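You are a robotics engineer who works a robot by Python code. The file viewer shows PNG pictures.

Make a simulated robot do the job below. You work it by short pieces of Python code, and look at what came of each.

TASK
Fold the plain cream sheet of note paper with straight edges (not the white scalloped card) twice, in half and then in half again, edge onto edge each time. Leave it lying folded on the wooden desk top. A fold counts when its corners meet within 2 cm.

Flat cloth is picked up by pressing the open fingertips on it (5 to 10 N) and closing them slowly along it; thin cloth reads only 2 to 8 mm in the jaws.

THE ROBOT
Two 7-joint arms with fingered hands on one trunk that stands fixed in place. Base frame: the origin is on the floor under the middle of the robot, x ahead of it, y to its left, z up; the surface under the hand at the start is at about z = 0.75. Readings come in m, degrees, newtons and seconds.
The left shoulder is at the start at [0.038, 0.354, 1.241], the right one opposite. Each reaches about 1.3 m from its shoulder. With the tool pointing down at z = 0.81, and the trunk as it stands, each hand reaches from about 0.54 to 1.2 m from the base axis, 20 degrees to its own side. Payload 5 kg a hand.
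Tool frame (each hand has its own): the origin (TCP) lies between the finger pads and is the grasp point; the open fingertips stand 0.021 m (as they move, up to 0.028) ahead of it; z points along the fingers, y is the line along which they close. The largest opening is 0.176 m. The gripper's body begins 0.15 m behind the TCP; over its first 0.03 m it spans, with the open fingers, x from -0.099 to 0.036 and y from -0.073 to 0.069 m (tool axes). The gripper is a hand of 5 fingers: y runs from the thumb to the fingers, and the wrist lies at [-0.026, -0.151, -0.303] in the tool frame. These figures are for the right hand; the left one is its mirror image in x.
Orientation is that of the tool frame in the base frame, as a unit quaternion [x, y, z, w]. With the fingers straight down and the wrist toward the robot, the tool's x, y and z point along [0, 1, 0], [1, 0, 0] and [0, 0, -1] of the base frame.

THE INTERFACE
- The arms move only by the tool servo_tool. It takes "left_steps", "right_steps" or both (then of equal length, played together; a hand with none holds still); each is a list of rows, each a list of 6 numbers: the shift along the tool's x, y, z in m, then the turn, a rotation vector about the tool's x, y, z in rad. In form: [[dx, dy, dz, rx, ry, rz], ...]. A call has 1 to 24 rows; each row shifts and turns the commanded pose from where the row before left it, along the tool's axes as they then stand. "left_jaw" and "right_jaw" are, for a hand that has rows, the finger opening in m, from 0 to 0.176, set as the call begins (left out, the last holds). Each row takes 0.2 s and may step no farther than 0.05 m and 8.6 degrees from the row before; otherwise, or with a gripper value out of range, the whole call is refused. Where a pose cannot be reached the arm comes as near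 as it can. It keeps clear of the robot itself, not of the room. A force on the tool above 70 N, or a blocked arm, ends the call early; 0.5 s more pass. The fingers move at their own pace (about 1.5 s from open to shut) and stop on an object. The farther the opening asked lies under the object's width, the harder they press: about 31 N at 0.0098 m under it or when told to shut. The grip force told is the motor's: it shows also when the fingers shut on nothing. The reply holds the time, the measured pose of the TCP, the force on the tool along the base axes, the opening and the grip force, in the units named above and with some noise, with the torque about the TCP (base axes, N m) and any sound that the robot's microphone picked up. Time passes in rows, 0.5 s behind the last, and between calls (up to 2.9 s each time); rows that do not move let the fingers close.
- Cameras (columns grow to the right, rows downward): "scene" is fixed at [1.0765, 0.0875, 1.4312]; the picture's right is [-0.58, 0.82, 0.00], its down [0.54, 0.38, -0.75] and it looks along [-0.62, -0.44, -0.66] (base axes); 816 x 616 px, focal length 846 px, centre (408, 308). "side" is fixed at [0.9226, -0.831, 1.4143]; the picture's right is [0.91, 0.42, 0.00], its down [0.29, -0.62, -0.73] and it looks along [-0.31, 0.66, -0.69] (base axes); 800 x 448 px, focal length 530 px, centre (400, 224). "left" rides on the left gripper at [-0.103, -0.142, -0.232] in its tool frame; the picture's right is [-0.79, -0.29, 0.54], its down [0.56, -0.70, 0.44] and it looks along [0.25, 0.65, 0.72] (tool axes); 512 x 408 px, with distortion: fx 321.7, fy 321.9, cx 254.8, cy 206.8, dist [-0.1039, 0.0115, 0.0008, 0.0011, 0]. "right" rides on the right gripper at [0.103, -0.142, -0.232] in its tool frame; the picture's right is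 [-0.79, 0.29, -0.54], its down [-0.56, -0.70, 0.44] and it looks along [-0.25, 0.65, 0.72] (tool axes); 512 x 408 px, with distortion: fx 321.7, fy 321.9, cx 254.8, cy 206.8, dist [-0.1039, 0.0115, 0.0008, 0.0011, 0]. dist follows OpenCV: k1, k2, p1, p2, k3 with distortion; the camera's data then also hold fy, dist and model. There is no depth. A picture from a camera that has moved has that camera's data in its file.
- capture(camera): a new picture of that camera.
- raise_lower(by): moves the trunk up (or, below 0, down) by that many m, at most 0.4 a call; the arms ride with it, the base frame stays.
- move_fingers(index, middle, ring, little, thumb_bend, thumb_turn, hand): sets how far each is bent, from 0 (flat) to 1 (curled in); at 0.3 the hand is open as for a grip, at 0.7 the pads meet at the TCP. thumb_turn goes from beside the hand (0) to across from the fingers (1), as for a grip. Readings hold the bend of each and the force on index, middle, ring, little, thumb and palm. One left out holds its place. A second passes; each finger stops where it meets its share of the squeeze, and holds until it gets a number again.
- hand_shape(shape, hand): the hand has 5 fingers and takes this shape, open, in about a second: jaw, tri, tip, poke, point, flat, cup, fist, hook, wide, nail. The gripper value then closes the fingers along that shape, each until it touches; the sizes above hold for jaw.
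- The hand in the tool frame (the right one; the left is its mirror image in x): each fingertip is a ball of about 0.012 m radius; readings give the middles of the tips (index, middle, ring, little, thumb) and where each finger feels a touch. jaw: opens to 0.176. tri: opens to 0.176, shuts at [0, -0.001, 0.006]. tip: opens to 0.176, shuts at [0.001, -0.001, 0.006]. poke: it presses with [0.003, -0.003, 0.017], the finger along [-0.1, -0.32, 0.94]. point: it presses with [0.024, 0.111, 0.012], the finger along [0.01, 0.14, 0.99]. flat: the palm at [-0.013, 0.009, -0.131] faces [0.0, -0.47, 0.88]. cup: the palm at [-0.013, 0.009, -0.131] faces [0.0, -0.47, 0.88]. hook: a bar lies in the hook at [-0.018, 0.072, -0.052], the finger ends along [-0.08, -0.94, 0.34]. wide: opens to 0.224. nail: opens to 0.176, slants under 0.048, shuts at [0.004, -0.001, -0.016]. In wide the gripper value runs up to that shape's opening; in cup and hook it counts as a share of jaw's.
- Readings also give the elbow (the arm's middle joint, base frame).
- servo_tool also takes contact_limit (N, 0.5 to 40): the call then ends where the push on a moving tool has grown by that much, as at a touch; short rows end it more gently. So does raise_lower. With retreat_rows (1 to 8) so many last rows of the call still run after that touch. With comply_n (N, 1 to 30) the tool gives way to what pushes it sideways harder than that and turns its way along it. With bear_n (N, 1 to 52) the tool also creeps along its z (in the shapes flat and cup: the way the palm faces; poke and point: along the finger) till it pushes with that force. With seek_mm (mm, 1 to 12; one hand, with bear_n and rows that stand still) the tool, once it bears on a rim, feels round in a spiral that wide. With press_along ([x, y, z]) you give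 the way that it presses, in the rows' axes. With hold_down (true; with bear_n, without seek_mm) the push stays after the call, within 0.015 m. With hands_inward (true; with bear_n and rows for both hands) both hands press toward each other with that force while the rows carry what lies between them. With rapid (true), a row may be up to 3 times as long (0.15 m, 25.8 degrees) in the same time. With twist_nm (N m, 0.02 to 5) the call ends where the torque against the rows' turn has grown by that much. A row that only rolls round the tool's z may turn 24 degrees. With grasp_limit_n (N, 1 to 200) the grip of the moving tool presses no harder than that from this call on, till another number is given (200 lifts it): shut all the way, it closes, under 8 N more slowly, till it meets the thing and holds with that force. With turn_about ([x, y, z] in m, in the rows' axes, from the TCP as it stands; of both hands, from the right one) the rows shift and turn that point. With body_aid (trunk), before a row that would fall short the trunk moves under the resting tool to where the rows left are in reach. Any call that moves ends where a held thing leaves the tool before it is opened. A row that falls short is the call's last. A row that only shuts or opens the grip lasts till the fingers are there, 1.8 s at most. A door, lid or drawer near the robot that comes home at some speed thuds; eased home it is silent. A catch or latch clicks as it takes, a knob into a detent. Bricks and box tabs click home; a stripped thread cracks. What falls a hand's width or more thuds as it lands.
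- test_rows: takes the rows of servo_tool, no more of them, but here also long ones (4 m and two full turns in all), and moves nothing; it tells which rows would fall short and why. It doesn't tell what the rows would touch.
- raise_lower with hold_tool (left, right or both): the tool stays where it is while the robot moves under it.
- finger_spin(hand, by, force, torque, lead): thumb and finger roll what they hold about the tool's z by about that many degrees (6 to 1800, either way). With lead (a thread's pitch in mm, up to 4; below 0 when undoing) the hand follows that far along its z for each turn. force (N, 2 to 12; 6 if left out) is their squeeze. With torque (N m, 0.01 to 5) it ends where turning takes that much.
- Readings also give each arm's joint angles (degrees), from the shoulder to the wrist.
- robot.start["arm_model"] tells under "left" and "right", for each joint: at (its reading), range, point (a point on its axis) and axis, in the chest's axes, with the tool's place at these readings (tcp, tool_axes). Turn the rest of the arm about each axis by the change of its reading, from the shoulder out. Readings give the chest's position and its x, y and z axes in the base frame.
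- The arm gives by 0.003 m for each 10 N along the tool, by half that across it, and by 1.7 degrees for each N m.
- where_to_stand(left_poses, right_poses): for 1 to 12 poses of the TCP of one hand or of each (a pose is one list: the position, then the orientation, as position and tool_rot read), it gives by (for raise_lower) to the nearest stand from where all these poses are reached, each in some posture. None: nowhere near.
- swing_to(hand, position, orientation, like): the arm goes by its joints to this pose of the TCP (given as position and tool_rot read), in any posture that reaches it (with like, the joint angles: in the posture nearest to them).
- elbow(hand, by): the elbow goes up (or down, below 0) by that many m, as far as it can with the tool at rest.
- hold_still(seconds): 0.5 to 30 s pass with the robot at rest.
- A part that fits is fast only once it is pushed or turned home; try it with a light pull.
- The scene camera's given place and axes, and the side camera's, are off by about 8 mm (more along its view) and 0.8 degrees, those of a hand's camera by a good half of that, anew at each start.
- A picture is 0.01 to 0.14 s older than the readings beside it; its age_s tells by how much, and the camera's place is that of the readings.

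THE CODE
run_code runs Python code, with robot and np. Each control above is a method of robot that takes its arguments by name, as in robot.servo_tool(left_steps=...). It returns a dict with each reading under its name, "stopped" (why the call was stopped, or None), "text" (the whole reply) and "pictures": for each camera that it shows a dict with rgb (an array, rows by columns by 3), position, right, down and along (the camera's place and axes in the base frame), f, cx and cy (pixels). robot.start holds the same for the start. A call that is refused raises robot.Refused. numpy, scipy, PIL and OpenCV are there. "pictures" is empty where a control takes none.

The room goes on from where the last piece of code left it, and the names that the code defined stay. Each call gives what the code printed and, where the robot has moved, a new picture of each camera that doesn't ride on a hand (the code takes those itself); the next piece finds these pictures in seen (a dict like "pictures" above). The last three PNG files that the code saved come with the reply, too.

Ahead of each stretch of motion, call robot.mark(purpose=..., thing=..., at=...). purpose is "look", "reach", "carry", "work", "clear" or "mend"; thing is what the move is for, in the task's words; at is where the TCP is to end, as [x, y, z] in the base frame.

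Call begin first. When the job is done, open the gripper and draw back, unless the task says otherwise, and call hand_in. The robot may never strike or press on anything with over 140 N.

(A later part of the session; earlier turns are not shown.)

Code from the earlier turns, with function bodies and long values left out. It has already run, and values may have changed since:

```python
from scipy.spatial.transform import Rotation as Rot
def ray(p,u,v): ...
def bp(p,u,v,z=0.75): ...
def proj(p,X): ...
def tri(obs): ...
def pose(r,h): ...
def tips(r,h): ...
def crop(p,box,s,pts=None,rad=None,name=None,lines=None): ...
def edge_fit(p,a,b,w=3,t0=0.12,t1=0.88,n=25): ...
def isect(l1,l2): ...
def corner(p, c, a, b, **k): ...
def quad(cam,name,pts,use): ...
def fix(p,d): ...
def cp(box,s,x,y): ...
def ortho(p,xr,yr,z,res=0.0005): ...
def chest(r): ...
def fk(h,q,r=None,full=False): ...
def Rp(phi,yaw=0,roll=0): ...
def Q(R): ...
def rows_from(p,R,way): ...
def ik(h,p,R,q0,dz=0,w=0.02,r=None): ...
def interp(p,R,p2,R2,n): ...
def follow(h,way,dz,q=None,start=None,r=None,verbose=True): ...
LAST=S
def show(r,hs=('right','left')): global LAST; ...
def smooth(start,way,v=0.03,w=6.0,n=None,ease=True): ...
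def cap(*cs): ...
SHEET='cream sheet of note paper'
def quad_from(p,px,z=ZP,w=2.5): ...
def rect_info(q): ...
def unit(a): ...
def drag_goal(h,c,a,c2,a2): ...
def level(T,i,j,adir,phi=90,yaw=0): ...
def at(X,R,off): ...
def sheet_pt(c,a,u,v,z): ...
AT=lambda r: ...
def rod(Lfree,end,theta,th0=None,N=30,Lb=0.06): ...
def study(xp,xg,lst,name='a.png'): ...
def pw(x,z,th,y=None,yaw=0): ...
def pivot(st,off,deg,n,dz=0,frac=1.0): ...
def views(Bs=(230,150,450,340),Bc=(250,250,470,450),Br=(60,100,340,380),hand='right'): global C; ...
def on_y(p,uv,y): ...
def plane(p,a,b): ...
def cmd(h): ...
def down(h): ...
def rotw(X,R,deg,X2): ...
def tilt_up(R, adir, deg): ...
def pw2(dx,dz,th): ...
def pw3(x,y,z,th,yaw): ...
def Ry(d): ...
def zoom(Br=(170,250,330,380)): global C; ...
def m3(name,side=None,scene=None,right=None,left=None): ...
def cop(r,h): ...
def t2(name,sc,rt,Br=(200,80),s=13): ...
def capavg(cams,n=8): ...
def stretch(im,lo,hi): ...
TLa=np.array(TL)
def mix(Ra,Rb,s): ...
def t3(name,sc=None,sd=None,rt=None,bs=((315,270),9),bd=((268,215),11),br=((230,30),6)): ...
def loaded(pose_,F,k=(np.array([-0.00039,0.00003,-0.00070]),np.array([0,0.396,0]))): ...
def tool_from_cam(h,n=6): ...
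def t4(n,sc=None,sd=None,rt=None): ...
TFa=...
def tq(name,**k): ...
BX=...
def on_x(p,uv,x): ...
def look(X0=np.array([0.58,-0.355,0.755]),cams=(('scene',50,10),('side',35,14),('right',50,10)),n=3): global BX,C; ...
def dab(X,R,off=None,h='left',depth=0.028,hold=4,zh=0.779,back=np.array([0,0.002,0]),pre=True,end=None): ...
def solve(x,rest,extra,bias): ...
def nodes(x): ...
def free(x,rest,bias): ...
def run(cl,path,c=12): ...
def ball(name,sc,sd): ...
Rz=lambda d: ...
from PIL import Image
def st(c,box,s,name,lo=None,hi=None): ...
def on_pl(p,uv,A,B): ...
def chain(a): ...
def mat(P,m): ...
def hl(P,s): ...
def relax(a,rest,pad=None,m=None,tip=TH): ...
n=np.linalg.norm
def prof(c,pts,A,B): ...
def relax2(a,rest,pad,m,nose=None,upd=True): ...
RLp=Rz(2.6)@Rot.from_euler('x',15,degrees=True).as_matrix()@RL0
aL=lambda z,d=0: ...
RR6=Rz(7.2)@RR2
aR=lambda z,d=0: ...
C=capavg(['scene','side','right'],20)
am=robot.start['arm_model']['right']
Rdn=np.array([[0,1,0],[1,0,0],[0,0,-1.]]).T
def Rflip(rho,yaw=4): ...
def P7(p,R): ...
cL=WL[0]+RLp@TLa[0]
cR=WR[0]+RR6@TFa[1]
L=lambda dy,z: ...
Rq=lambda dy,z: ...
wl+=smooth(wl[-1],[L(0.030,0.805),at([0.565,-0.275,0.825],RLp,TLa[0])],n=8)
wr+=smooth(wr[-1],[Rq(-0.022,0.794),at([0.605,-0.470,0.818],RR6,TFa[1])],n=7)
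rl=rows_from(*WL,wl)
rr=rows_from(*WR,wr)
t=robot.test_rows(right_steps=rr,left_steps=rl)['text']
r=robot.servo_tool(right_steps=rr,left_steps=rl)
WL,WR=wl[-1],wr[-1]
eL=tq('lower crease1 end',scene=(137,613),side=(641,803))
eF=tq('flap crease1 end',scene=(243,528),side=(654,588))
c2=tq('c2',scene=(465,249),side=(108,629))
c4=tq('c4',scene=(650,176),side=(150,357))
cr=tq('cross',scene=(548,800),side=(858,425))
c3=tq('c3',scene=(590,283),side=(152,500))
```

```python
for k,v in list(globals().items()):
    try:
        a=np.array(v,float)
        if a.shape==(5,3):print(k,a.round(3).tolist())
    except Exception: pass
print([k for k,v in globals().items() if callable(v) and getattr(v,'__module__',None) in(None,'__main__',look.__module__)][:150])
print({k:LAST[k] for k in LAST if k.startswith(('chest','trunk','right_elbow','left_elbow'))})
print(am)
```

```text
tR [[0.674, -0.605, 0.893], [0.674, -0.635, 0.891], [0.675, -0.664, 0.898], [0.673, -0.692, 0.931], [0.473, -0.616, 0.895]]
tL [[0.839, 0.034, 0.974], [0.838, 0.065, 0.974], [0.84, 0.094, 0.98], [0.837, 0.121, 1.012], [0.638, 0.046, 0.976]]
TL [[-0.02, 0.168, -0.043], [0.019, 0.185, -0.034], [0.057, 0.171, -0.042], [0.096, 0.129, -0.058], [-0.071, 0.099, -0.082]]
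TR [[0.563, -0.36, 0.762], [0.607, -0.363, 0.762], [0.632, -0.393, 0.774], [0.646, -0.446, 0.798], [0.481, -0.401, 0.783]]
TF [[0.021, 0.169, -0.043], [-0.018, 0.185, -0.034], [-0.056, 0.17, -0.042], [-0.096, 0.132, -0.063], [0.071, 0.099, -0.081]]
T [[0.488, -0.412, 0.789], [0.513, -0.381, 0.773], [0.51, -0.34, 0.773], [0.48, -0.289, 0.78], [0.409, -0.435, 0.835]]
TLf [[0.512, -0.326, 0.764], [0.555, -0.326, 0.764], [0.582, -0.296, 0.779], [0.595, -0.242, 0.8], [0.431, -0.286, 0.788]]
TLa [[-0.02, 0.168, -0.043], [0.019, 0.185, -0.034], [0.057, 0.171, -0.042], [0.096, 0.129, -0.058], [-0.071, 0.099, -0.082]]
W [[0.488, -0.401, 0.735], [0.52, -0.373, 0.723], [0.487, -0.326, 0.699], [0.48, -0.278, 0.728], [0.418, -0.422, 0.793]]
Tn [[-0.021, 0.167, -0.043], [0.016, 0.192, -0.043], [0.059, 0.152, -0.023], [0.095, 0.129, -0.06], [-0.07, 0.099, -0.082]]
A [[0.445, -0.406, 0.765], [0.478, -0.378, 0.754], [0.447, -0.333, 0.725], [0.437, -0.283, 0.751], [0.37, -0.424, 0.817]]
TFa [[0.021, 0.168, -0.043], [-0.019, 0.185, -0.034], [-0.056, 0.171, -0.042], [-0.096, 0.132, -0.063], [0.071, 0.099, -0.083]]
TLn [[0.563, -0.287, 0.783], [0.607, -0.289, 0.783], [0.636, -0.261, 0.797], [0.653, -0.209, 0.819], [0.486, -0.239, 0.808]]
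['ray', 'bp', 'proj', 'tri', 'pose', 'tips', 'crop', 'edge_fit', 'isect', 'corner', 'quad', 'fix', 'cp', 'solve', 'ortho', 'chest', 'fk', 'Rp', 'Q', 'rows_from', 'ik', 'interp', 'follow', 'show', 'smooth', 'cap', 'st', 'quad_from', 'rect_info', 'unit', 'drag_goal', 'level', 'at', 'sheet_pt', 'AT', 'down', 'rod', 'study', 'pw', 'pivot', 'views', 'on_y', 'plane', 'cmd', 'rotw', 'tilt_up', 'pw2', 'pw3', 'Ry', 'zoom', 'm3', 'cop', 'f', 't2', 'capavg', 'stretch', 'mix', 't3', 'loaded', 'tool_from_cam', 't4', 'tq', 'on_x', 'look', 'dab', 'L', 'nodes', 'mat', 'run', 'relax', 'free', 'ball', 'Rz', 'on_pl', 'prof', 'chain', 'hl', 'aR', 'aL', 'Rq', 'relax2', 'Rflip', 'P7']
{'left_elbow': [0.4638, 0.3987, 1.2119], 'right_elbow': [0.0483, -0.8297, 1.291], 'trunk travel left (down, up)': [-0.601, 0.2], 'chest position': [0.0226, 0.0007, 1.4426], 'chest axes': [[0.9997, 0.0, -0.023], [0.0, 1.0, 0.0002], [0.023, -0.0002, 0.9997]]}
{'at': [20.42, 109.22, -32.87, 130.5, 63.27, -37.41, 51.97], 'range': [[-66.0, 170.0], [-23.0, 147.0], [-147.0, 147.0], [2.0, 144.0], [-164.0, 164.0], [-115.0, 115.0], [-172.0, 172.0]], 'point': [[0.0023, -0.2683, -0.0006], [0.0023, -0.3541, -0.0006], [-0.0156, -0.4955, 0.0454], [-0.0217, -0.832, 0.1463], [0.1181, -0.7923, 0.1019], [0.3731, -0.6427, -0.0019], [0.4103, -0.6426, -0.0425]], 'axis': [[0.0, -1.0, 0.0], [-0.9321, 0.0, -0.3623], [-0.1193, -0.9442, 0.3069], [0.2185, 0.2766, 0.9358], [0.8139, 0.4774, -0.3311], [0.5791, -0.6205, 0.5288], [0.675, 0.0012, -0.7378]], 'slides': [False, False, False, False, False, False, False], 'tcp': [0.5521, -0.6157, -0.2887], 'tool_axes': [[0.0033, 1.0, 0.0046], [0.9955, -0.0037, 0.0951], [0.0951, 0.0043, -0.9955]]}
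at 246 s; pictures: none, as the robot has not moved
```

```python
G=np.array([0.586,-0.362])
way=[([G[0],G[1]-0.03,0.83],Rflip(30)),([G[0],G[1],0.768],Rflip(30))]+[([G[0],G[1],0.79],Rflip(rho)) for rho in(15,0,-15,-30,-45,-60,-75,-85)]
q=follow('right',way,0,q=LAST['right_joint angles'],start=WR,r=LAST)
Laway=at([0.55,0.12,1.0],RLp,TLa[0])
rr=rows_from(*WR,[WR]+[(np.array(a),b) for a,b in way]);rl=rows_from(*WL,[Laway]*(len(way)+1))
print(robot.test_rows(right_steps=rr,left_steps=rl)['text'])
```

```text
[ 0.586 -0.392  0.83 ] [ -1.  62. -25. 112.  61. -33.  33.] 0.0 elbow [ 0.05 -0.79  1.19]
   [ 0.586 -0.362  0.768] [ -0.  55. -28. 107.  56. -32.  32.] 0.0 elbow [ 0.05 -0.75  1.14]
   [ 0.586 -0.362  0.79 ] [  1.  51. -27. 116.  33. -50.  42.] 0.0 elbow [ 0.06 -0.73  1.11]
   [ 0.586 -0.362  0.79 ] [  5.  46. -32. 120.  16. -66.  43.] 0.0 elbow [ 0.08 -0.7   1.08]
   [ 0.586 -0.362  0.79 ] [  9.  40. -40. 121.   1. -81.  41.] 0.0 elbow [ 0.12 -0.65  1.05]
   [ 0.586 -0.362  0.79 ] [ 14.  34. -49. 118. -14. -92.  36.] 0.0 elbow [ 0.15 -0.61  1.03]
   [ 0.586 -0.362  0.79 ] [  17.   29.  -57.  111.  -26. -100.   32.] 0.0 elbow [ 0.17 -0.57  1.01]
   [ 0.586 -0.362  0.79 ] [  20.   24.  -65.  102.  -37. -106.   28.] 0.0 elbow [ 0.2  -0.53  1.01]
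   [ 0.586 -0.362  0.79 ] [  23.   20.  -72.   91.  -46. -111.   24.] 0.0 elbow [ 0.22 -0.49  1.  ]
   [ 0.586 -0.362  0.79 ] [  24.   17.  -76.   83.  -51. -113.   22.] 0.0 elbow [ 0.23 -0.47  1.  ]
every row is in reach
left fingertips at the last pose, as now bent (base frame): [[0.549, 0.12, 1.001], [0.593, 0.122, 1.001], [0.619, 0.146, 1.022], [0.631, 0.193, 1.056], [0.467, 0.15, 1.037]]
right fingertips at the last pose, as now bent (base frame): [[0.75, -0.305, 0.775], [0.769, -0.316, 0.813], [0.752, -0.313, 0.851], [0.713, -0.298, 0.892], [0.678, -0.266, 0.728]]
at 246 s; pictures: scene, side
```

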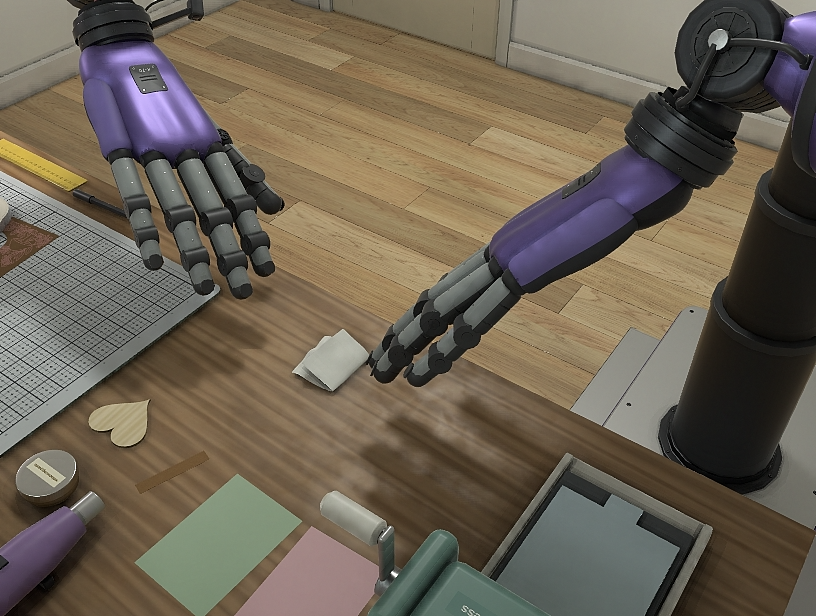

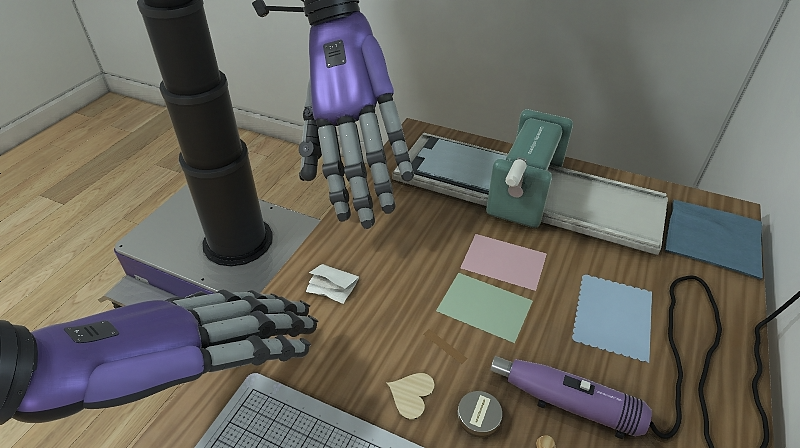

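```python
G=np.array([0.586,-0.352,0.768]);YAW=2.0
Rg=Rflip(30,YAW);Ppre=G-0.085*Rg[:,2]
wr=smooth(WR,[(np.array([0.56,-0.53,0.825]),mix(WR[1],Rg,0.45)),(Ppre,Rg)],n=15)
Laway=at([0.60,-0.03,0.97],RLp,TLa[0])
wl=smooth(WL,[at([0.58,-0.17,0.90],RLp,TLa[0]),Laway],n=15)
for w in wr[::2]:print((w[0]+(w[1]@TFa.T).T).round(3)[[1,3,4]].tolist())
rr=rows_from(*WR,wr);rl=rows_from(*WL,wl)
print(np.linalg.norm(np.array(rr)[:,:3],axis=1).max(),np.degrees(np.linalg.norm(np.array(rr)[:,3:],axis=1).max()),np.linalg.norm(np.array(rl)[:,:3],axis=1).max())
t=robot.test_rows(right_steps=rr,left_steps=rl)['text'];print(t[:500])
```

```text
[[0.616, -0.464, 0.827], [0.666, -0.54, 0.865], [0.496, -0.516, 0.854]]
[[0.645, -0.449, 0.85], [0.686, -0.534, 0.88], [0.521, -0.487, 0.881]]
[[0.678, -0.437, 0.872], [0.706, -0.529, 0.891], [0.552, -0.456, 0.909]]
[[0.711, -0.428, 0.883], [0.722, -0.526, 0.893], [0.586, -0.428, 0.93]]
[[0.739, -0.424, 0.885], [0.731, -0.522, 0.885], [0.62, -0.405, 0.943]]
[[0.758, -0.423, 0.88], [0.733, -0.518, 0.873], [0.65, -0.389, 0.95]]
[[0.769, -0.422, 0.871], [0.729, -0.511, 0.86], [0.672, -0.378, 0.951]]
[[0.774, -0.422, 0.862], [0.723, -0.505, 0.848], [0.686, -0.371, 0.949]]
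0.021159793960124282 6.611315077984281 0.02331140693264897
every row is in reach
left fingertips at the last pose, as now bent (base frame): [[0.6, -0.03, 0.971], [0.644, -0.028, 0.971], [0.67, -0.004, 0.992], [0.682, 0.043, 1.026], [0.518, 0.001, 1.006]]
right fingertips at the last pose, as now bent (base frame): [[0.755, -0.393, 0.889], [0.774, -0.421, 0.862], [0.76, -0.458, 0.849], [0.724, -0.504, 0.848], [0.685, -0.372, 0.949]]
at 246 s; pictures: scene, side
```

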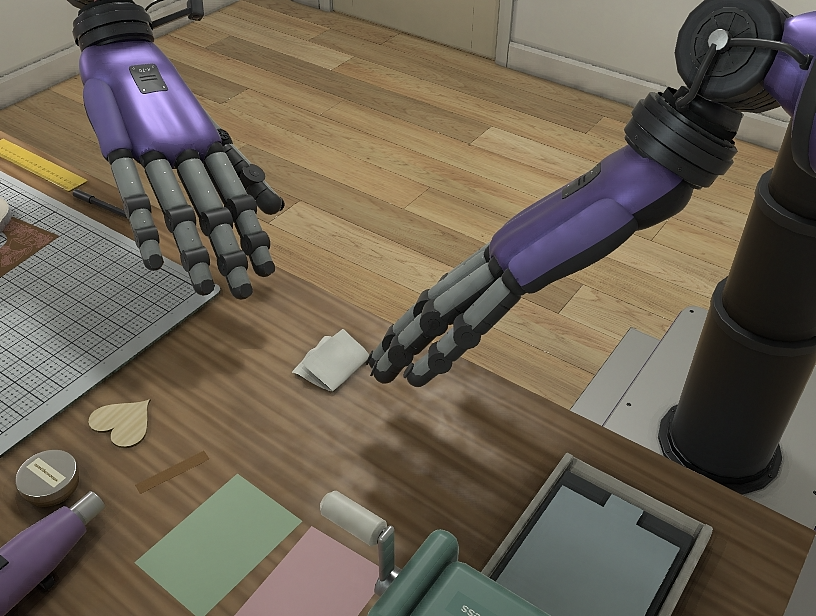

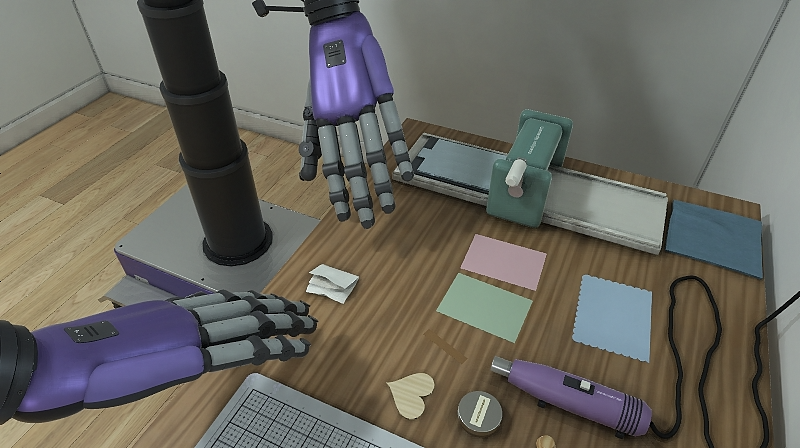

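```python
robot.mark(purpose='reach',thing=SHEET,at=[float(v) for v in G])
r=robot.servo_tool(right_steps=rr,left_steps=rl);show(r)
WL,WR=wl[-1],wr[-1]
if r['stopped'] is None:
    r=robot.hand_shape(shape='tip',hand='right');show(r,('right',))
    print(r['right_fingertips'])
C=capavg(['right'],3)
Image.fromarray(C['right']['rgb']).resize((1024,816),Image.BICUBIC).save('a.png')
```

```text
t 249.1 stopped None
right [ 0.5881 -0.3941  0.8425] z [-0.028  0.504 -0.864] y [ 0.999  0.043 -0.007] F [0.1, 0.3, -0.6] w 0.168 g 0.0 ff [0.1, 0.0, 0.1, 0.1, 0.0, 0.0]
   tips [[0.7561, -0.3905, 0.8882], [0.7755, -0.4195, 0.8607], [0.7606, -0.4573, 0.8489], [0.725, -0.5032, 0.8471], [0.6873, -0.3704, 0.949]] bend [0.0, 0.0, 0.0, 0.0, 0.7, 0.0] q [5.6, 70.2, -36.8, 115.0, 54.7, -25.7, 47.3]
left [0.5537 0.138  0.9703] z [ 0.185  0.291 -0.939] y [ 0.429 -0.883 -0.19 ] F [-0.4, -0.2, -0.1] w 0.0 g 0.0 ff [0.0, 0.0, 0.0, 0.0, 0.0, 0.1]
   tips [[0.5996, -0.0312, 0.9727], [0.6431, -0.0286, 0.9719], [0.6696, -0.0037, 0.9936], [0.6821, 0.0432, 1.0278], [0.5183, 0.0005, 1.008]] bend [0.0, 0.0, 0.0, 0.02, 0.7, 0.0] q [75.5, 40.8, -94.6, 130.6, 45.3, -69.8, 25.1]
["left joints allow a turn about the tool's z of: [210.0, -60.0]", "right joints allow a turn about the tool's z of: [140.0, 0.0]"]
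t 250.0 stopped None
right [ 0.5873 -0.3956  0.8429] z [-0.026  0.501 -0.865] y [ 0.999  0.045 -0.004] F [-0.4, -0.3, 0.8] w 0.1723 g 0.1 ff [0.0, 0.0, 0.1, 0.1, 0.0, 0.0]
   tips [[0.6911, -0.3899, 0.8394], [0.5838, -0.4484, 0.904], [0.5795, -0.4799, 0.8999], [0.5778, -0.5018, 0.8935], [0.4952, -0.3853, 0.8427]] bend [0.29, 0.92, 0.93, 0.92, 0.31, 0.94] q [5.9, 70.3, -37.0, 115.0, 55.1, -25.9, 46.8]
[[-0.0007, 0.104, 0.0032], [-0.0149, -0.0061, -0.0792], [-0.044, -0.0118, -0.0913], [-0.0661, -0.0145, -0.0967], [0.0122, -0.0915, 0.0077]]
at 250 s; pictures: scene, side, a.png
```

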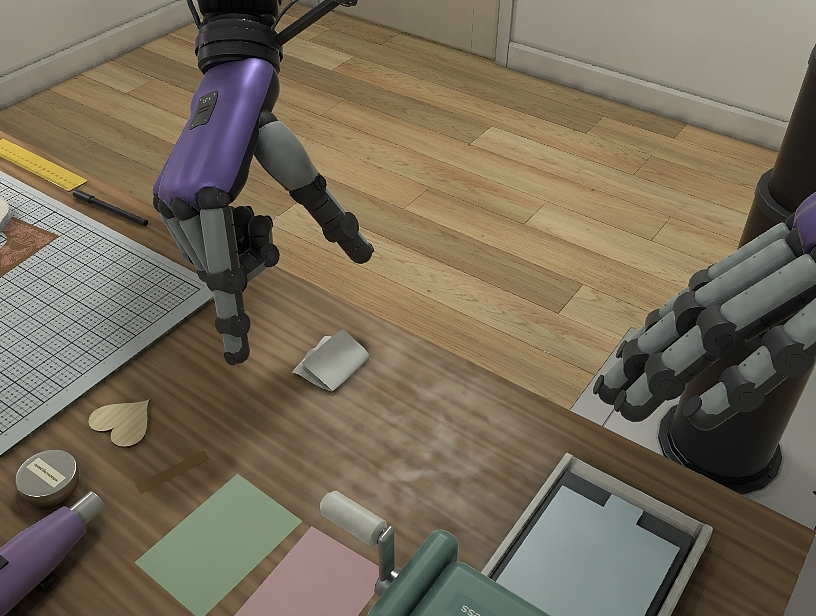

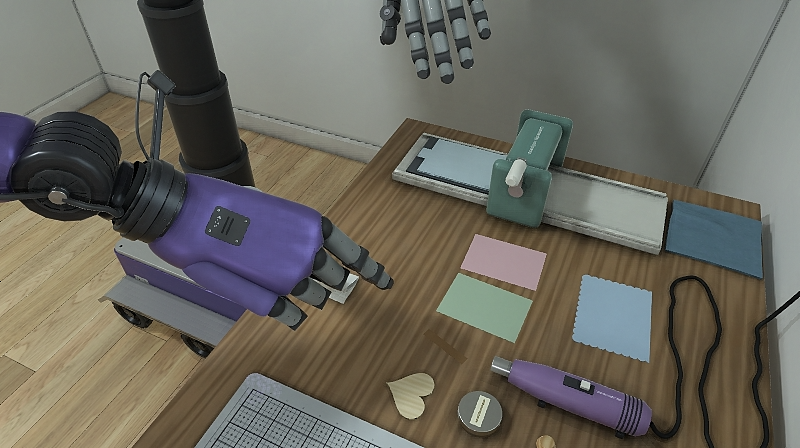

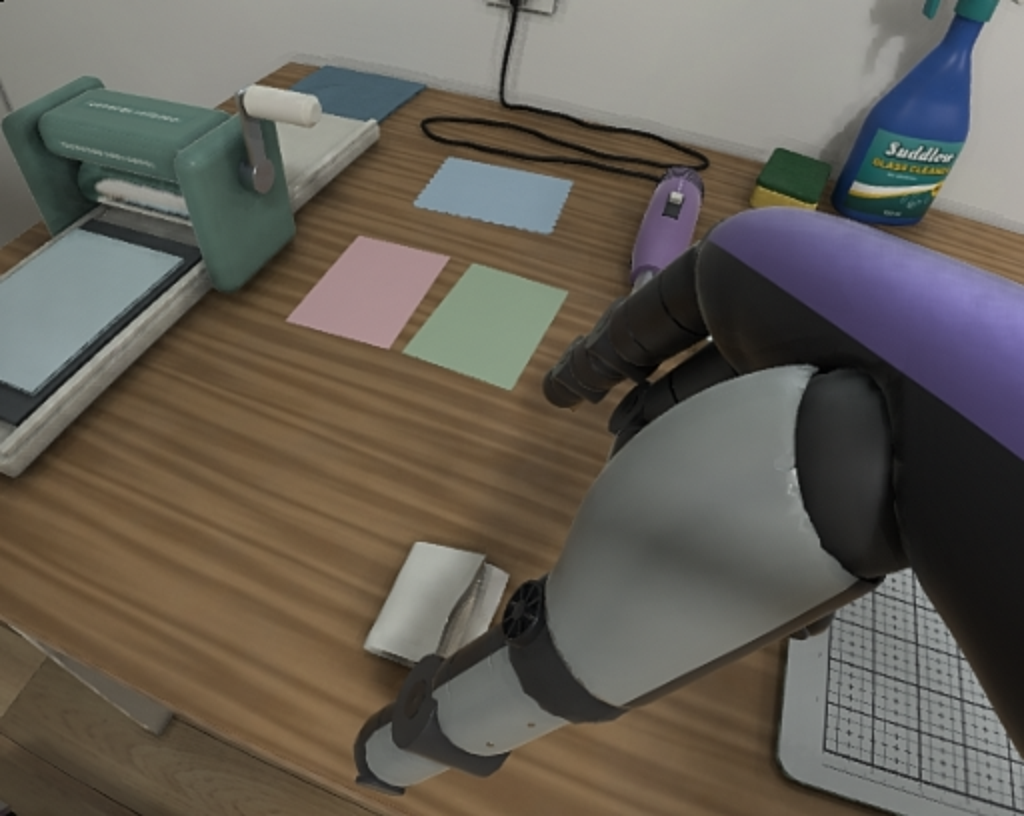

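```python
look(np.array([0.62,-0.45,0.87]),cams=(('scene',70,7),('side',70,7)),n=3)
C0=dict(C);BX0=dict(BX)
Cr=capavg(['right'],8);C.update(Cr)
uv=proj(C['right'],np.array([0.58,-0.36,0.76]))[0].astype(int);B=(int(uv[0])-50,int(uv[1])-50);BX['right']=(B,10)
crop(C['right'],(*B,B[0]+100,B[1]+100),10,pts=np.array([eL,eF,c4,c2,cr]),name='c.png');print(BX)
```

```text
{'scene': ((169, 198), 7), 'side': ((242, 210), 7)}
{'scene': ((169, 198), 7), 'side': ((242, 210), 7), 'right': ((166, 258), 10)}
at 250 s; pictures: a.png, b.png, c.png
```

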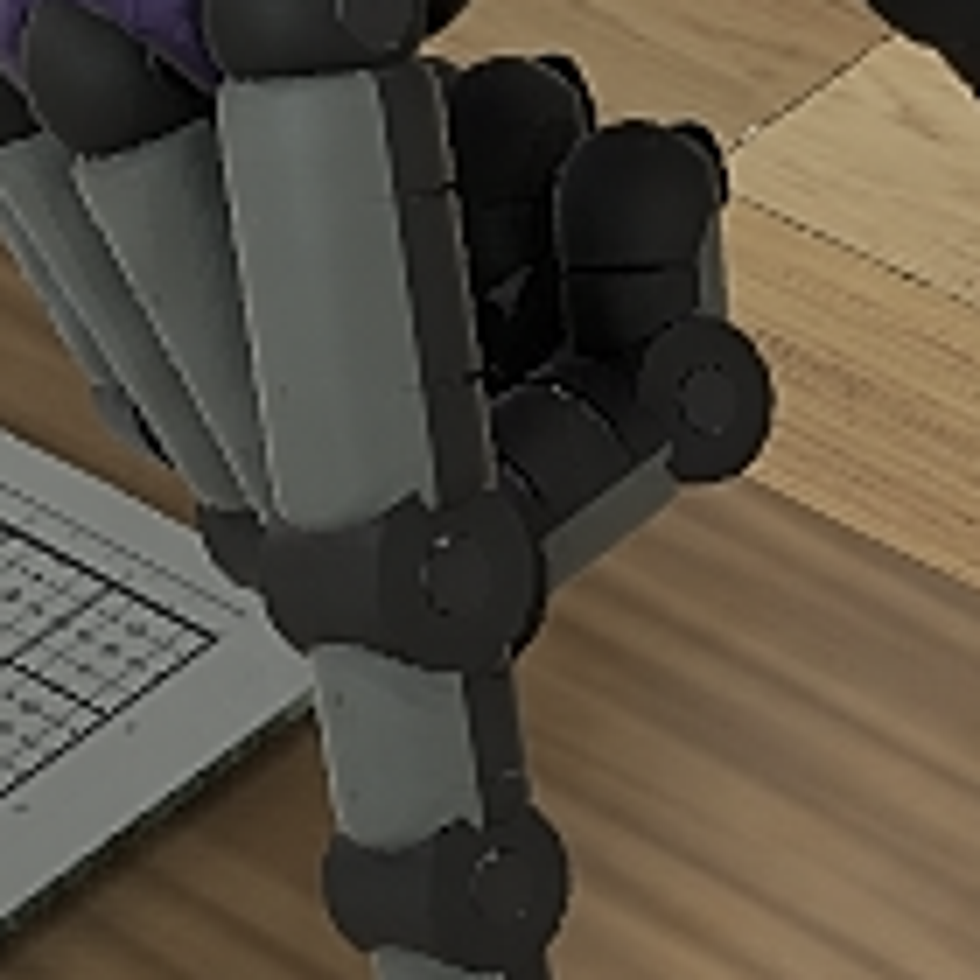

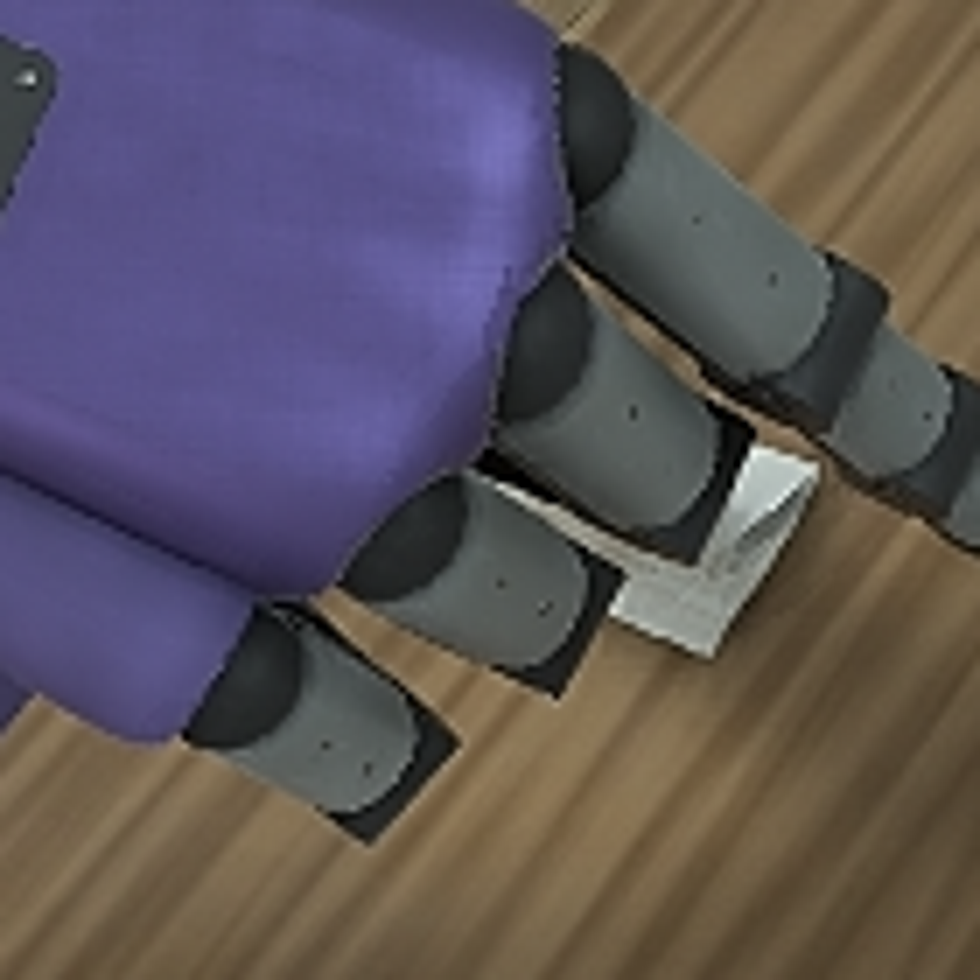

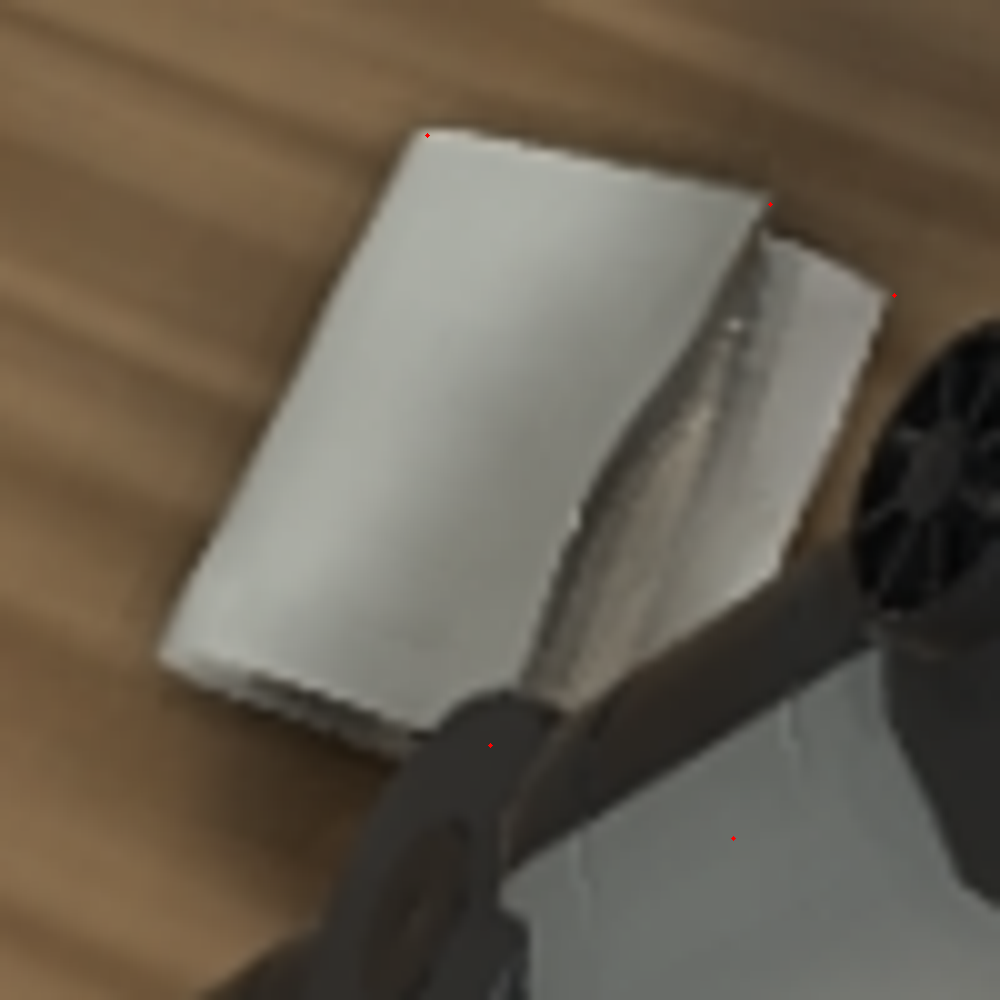

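```python
pm,Rm=pose(LAST,'right')
for nm,uv,xt in(('mid',(690,470),-0.018),('ring',(555,615),-0.046),('little',(385,770),-0.073)):
    o,d=ray(C['side'],*cp(*BX['side'],*uv));ot=Rm.T@(o-pm);dt=Rm.T@d
    print(nm,(ot+dt*(xt-ot[0])/dt[0]).round(3))
o,d=ray(C['scene'],*cp(*BX['scene'],708,400));ot=Rm.T@(o-pm);dt=Rm.T@d;print('mid DIP',(ot+dt*(-0.004-ot[0])/dt[0]).round(3))
BX['scene']=((278,311),10)
C.update(capavg(['scene'],8));crop(C['scene'],(278,311,378,411),10,name='a.png')
no=tq('nose open',scene=(912,446),right=(166,662))
print('flap open',prof('scene',[(912,446),(885,410),(855,372),(800,317),(750,270),(700,222),(650,176)],no,c4))
print('right cam',prof('right',[(166,662),(215,667),(265,678),(330,700),(420,733)],no,c4))
```

```text
mid [-0.018  0.064 -0.048]
ring [-0.046  0.014  0.04 ]
little [-0.073 -0.577  1.374]
mid DIP [-0.004  0.01  -0.052]
nose open [ 0.5533 -0.3329  0.7539] [0.0001 0.0001]
flap open [[0.2, 3.8], [4.1, 7.1], [8.4, 10.5], [16.5, 14.4], [23.8, 17.4], [31.2, 20.6], [38.6, 23.5]]
right cam [[-0.2, 3.6], [6.3, 9.4], [12.6, 13.2], [20.2, 15.7], [30.5, 18.2]]
at 250 s; pictures: a.png
```

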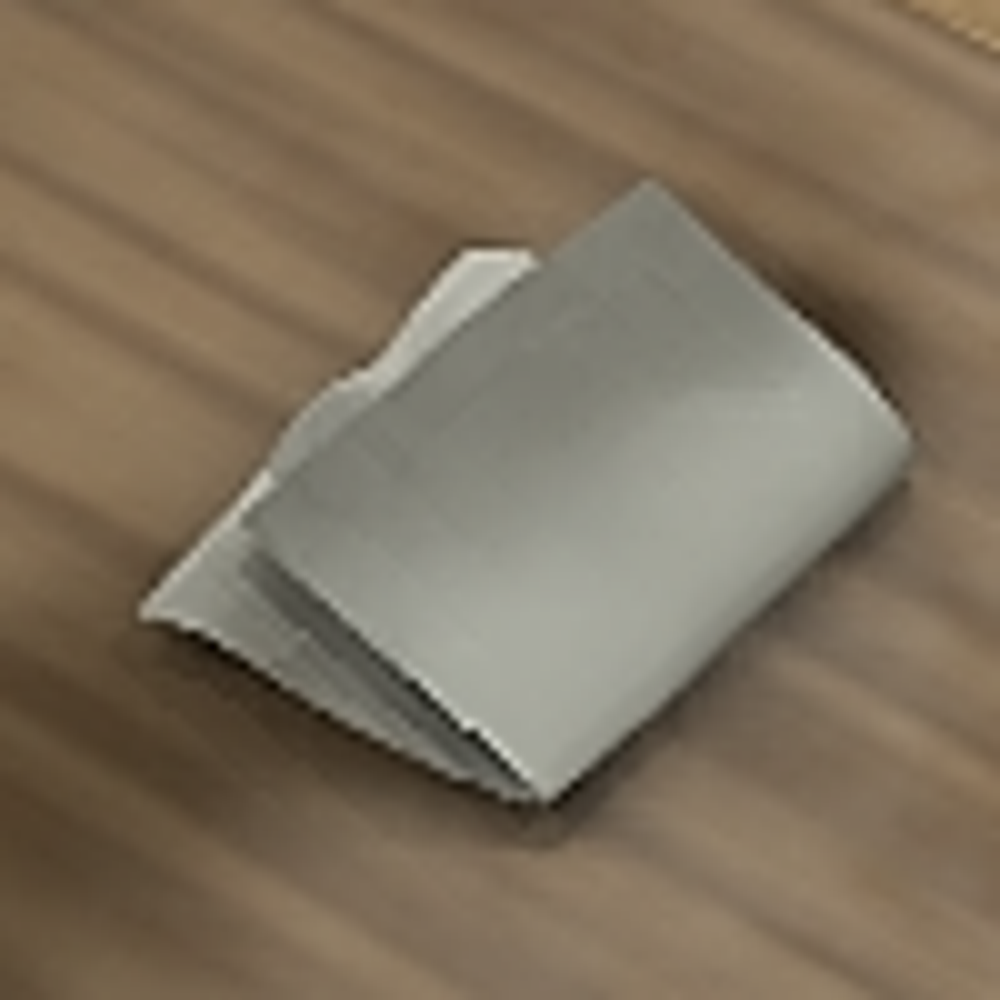

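```python
Rg=Rflip(34,1.5)
P1=np.array([0.583,-0.3495,0.764])-0.043*Rg[:,2]
wr=smooth(WR,[(P1,Rg)],n=6)
rr=rows_from(*WR,wr)
r=robot.servo_tool(right_steps=rr,right_jaw=0.086);show(r,('right',));WR=wr[-1]
print(r['right_fingertips'])
look(np.array([0.586,-0.355,0.775]),cams=(('scene',70,7),('side',50,10),('right',70,7)),n=3)
```

```text
t 251.7 stopped None
right [ 0.5838 -0.3741  0.8002] z [-0.023  0.564 -0.825] y [ 0.999  0.035 -0.004] F [-0.2, 0.0, -0.1] w 0.0856 g 0.0 ff [0.0, 0.0, 0.0, 0.0, 0.0, 0.0]
   tips [[0.6386, -0.368, 0.7943], [0.5796, -0.434, 0.8605], [0.575, -0.4663, 0.8556], [0.5743, -0.4894, 0.8537], [0.5265, -0.3745, 0.7969]] bend [0.5, 0.93, 0.95, 0.96, 0.5, 1.0] q [4.8, 66.2, -39.3, 110.5, 57.3, -20.6, 43.3]
["right joints allow a turn about the tool's z of: [150.0, 0.0]"]
[[0.0002, 0.055, 0.007], [-0.0152, -0.0065, -0.0835], [-0.0445, -0.0123, -0.0975], [-0.0646, -0.0138, -0.109], [-0.0006, -0.0573, 0.0038]]
{'scene': ((264, 280), 7), 'side': ((282, 221), 10), 'right': ((166, 211), 7)}
at 252 s; pictures: scene, side, a.png, b.png, c.png
```

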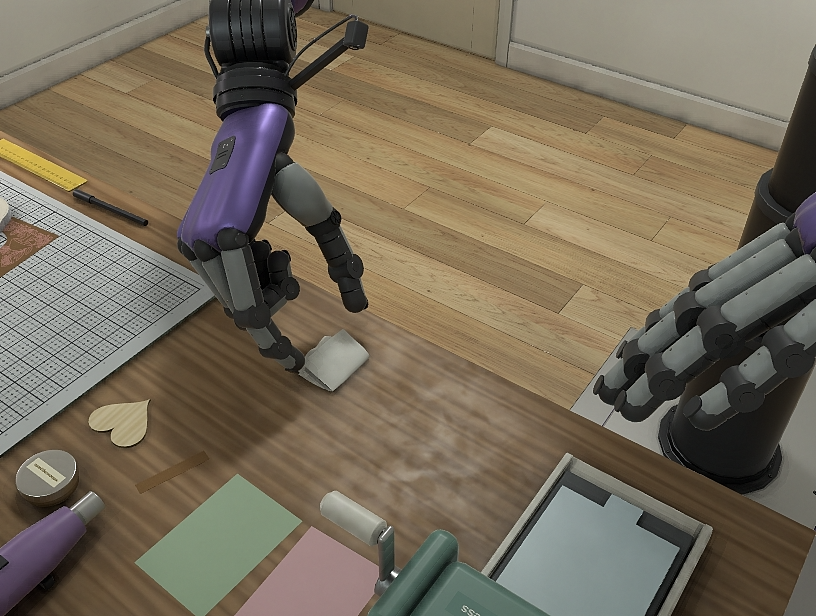

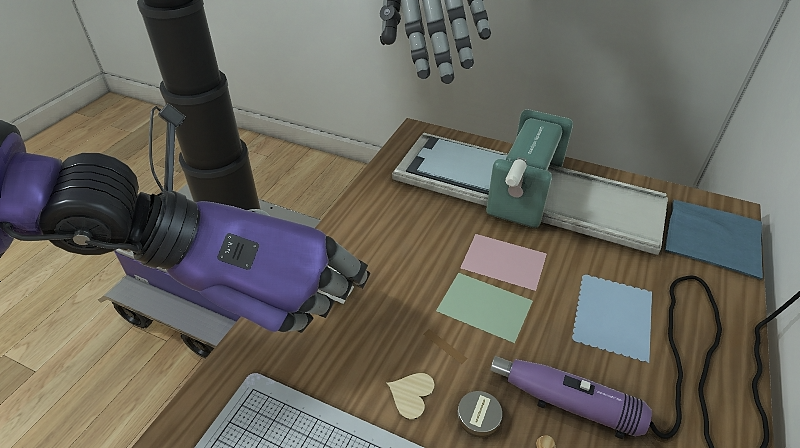

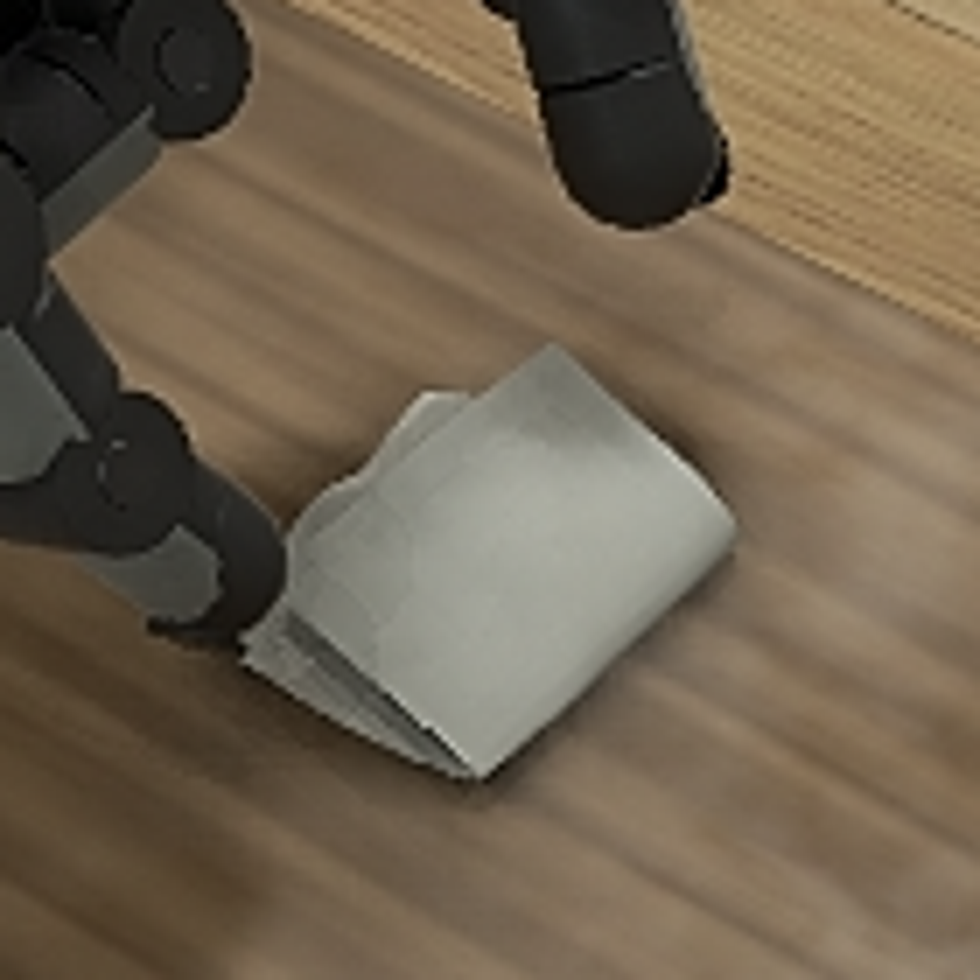

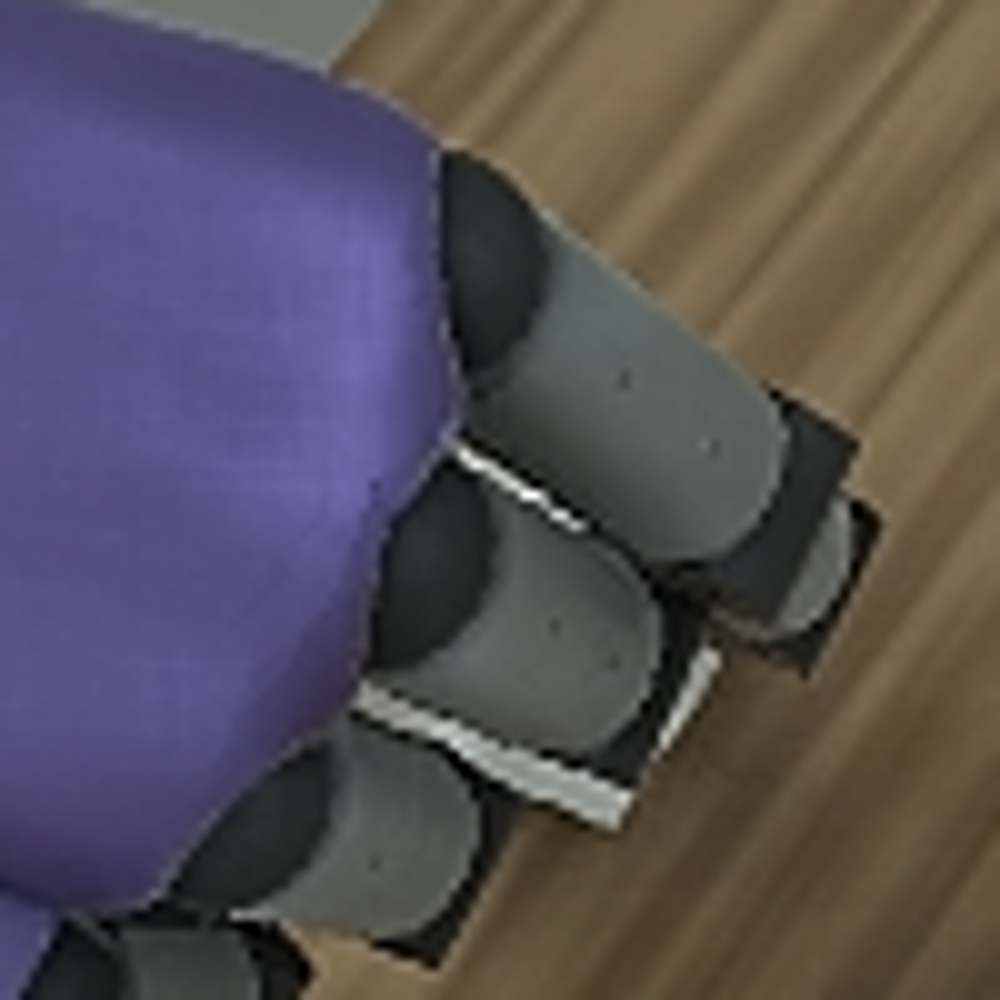

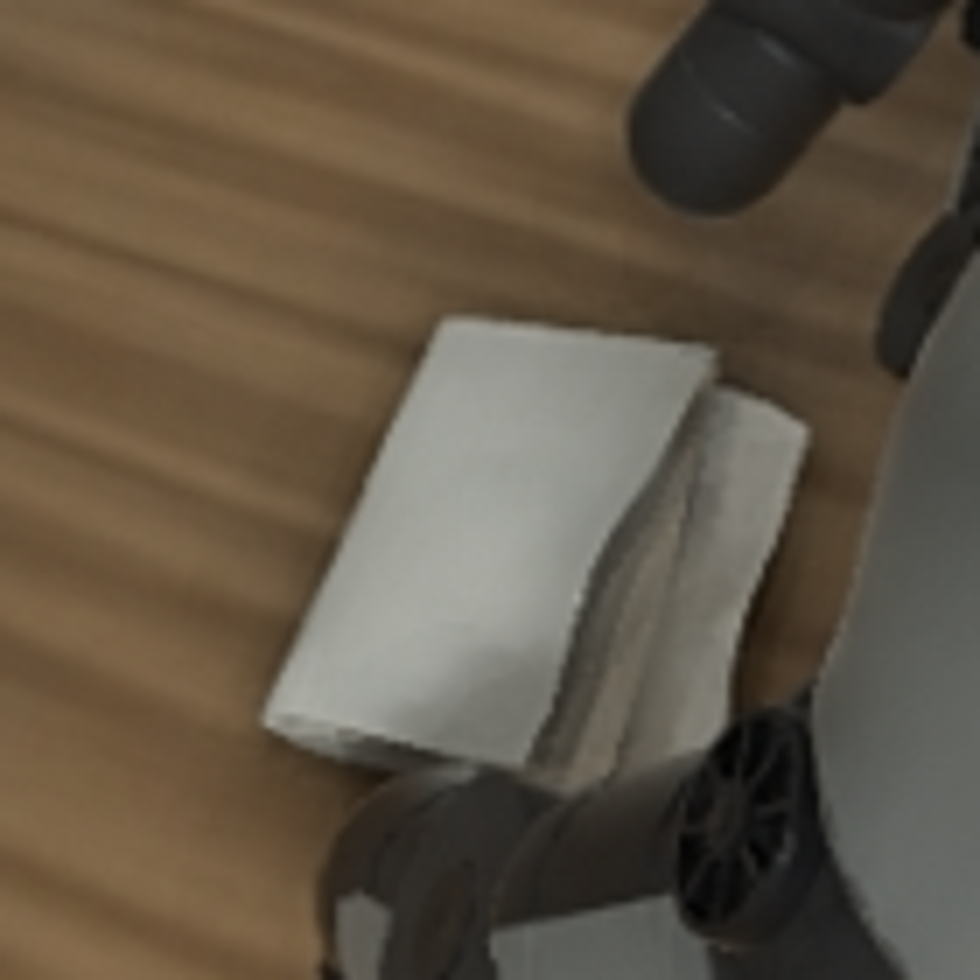

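```python
Rg=Rflip(34,-0.5);PO=np.array([0,0,0.0054])
Xg=np.array([0.5862,-0.3492,0.7650])
wr=smooth(WR,[at(Xg+np.array([0,-0.007,0.016]),Rg,PO),at(Xg,Rg,PO)],n=6)
rr=rows_from(*WR,wr)
r=robot.servo_tool(right_steps=rr);show(r,('right',));WR=wr[-1]
look(np.array([0.586,-0.355,0.762]),cams=(('scene',70,7),('right',70,7)),n=3)
```

```text
t 253.4 stopped None
right [ 0.5863 -0.3527  0.7727] z [-0.003  0.567 -0.824] y [ 1.     0.002 -0.002] F [-0.9, -1.0, 4.6] w 0.0855 g 0.0 ff [1.3, 0.0, 0.1, 0.0, 3.1, 0.0]
   tips [[0.6413, -0.3484, 0.7669], [0.5805, -0.4121, 0.8319], [0.5731, -0.4435, 0.8272], [0.5724, -0.4656, 0.8264], [0.5285, -0.3489, 0.7676]] bend [0.5, 0.93, 0.95, 0.96, 0.51, 1.0] q [2.3, 60.7, -37.0, 109.1, 49.4, -22.3, 47.5]
["right joints allow a turn about the tool's z of: [150.0, -10.0]"]
{'scene': ((265, 288), 7), 'right': ((187, 211), 7)}
at 253 s; pictures: scene, side, a.png, b.png
```

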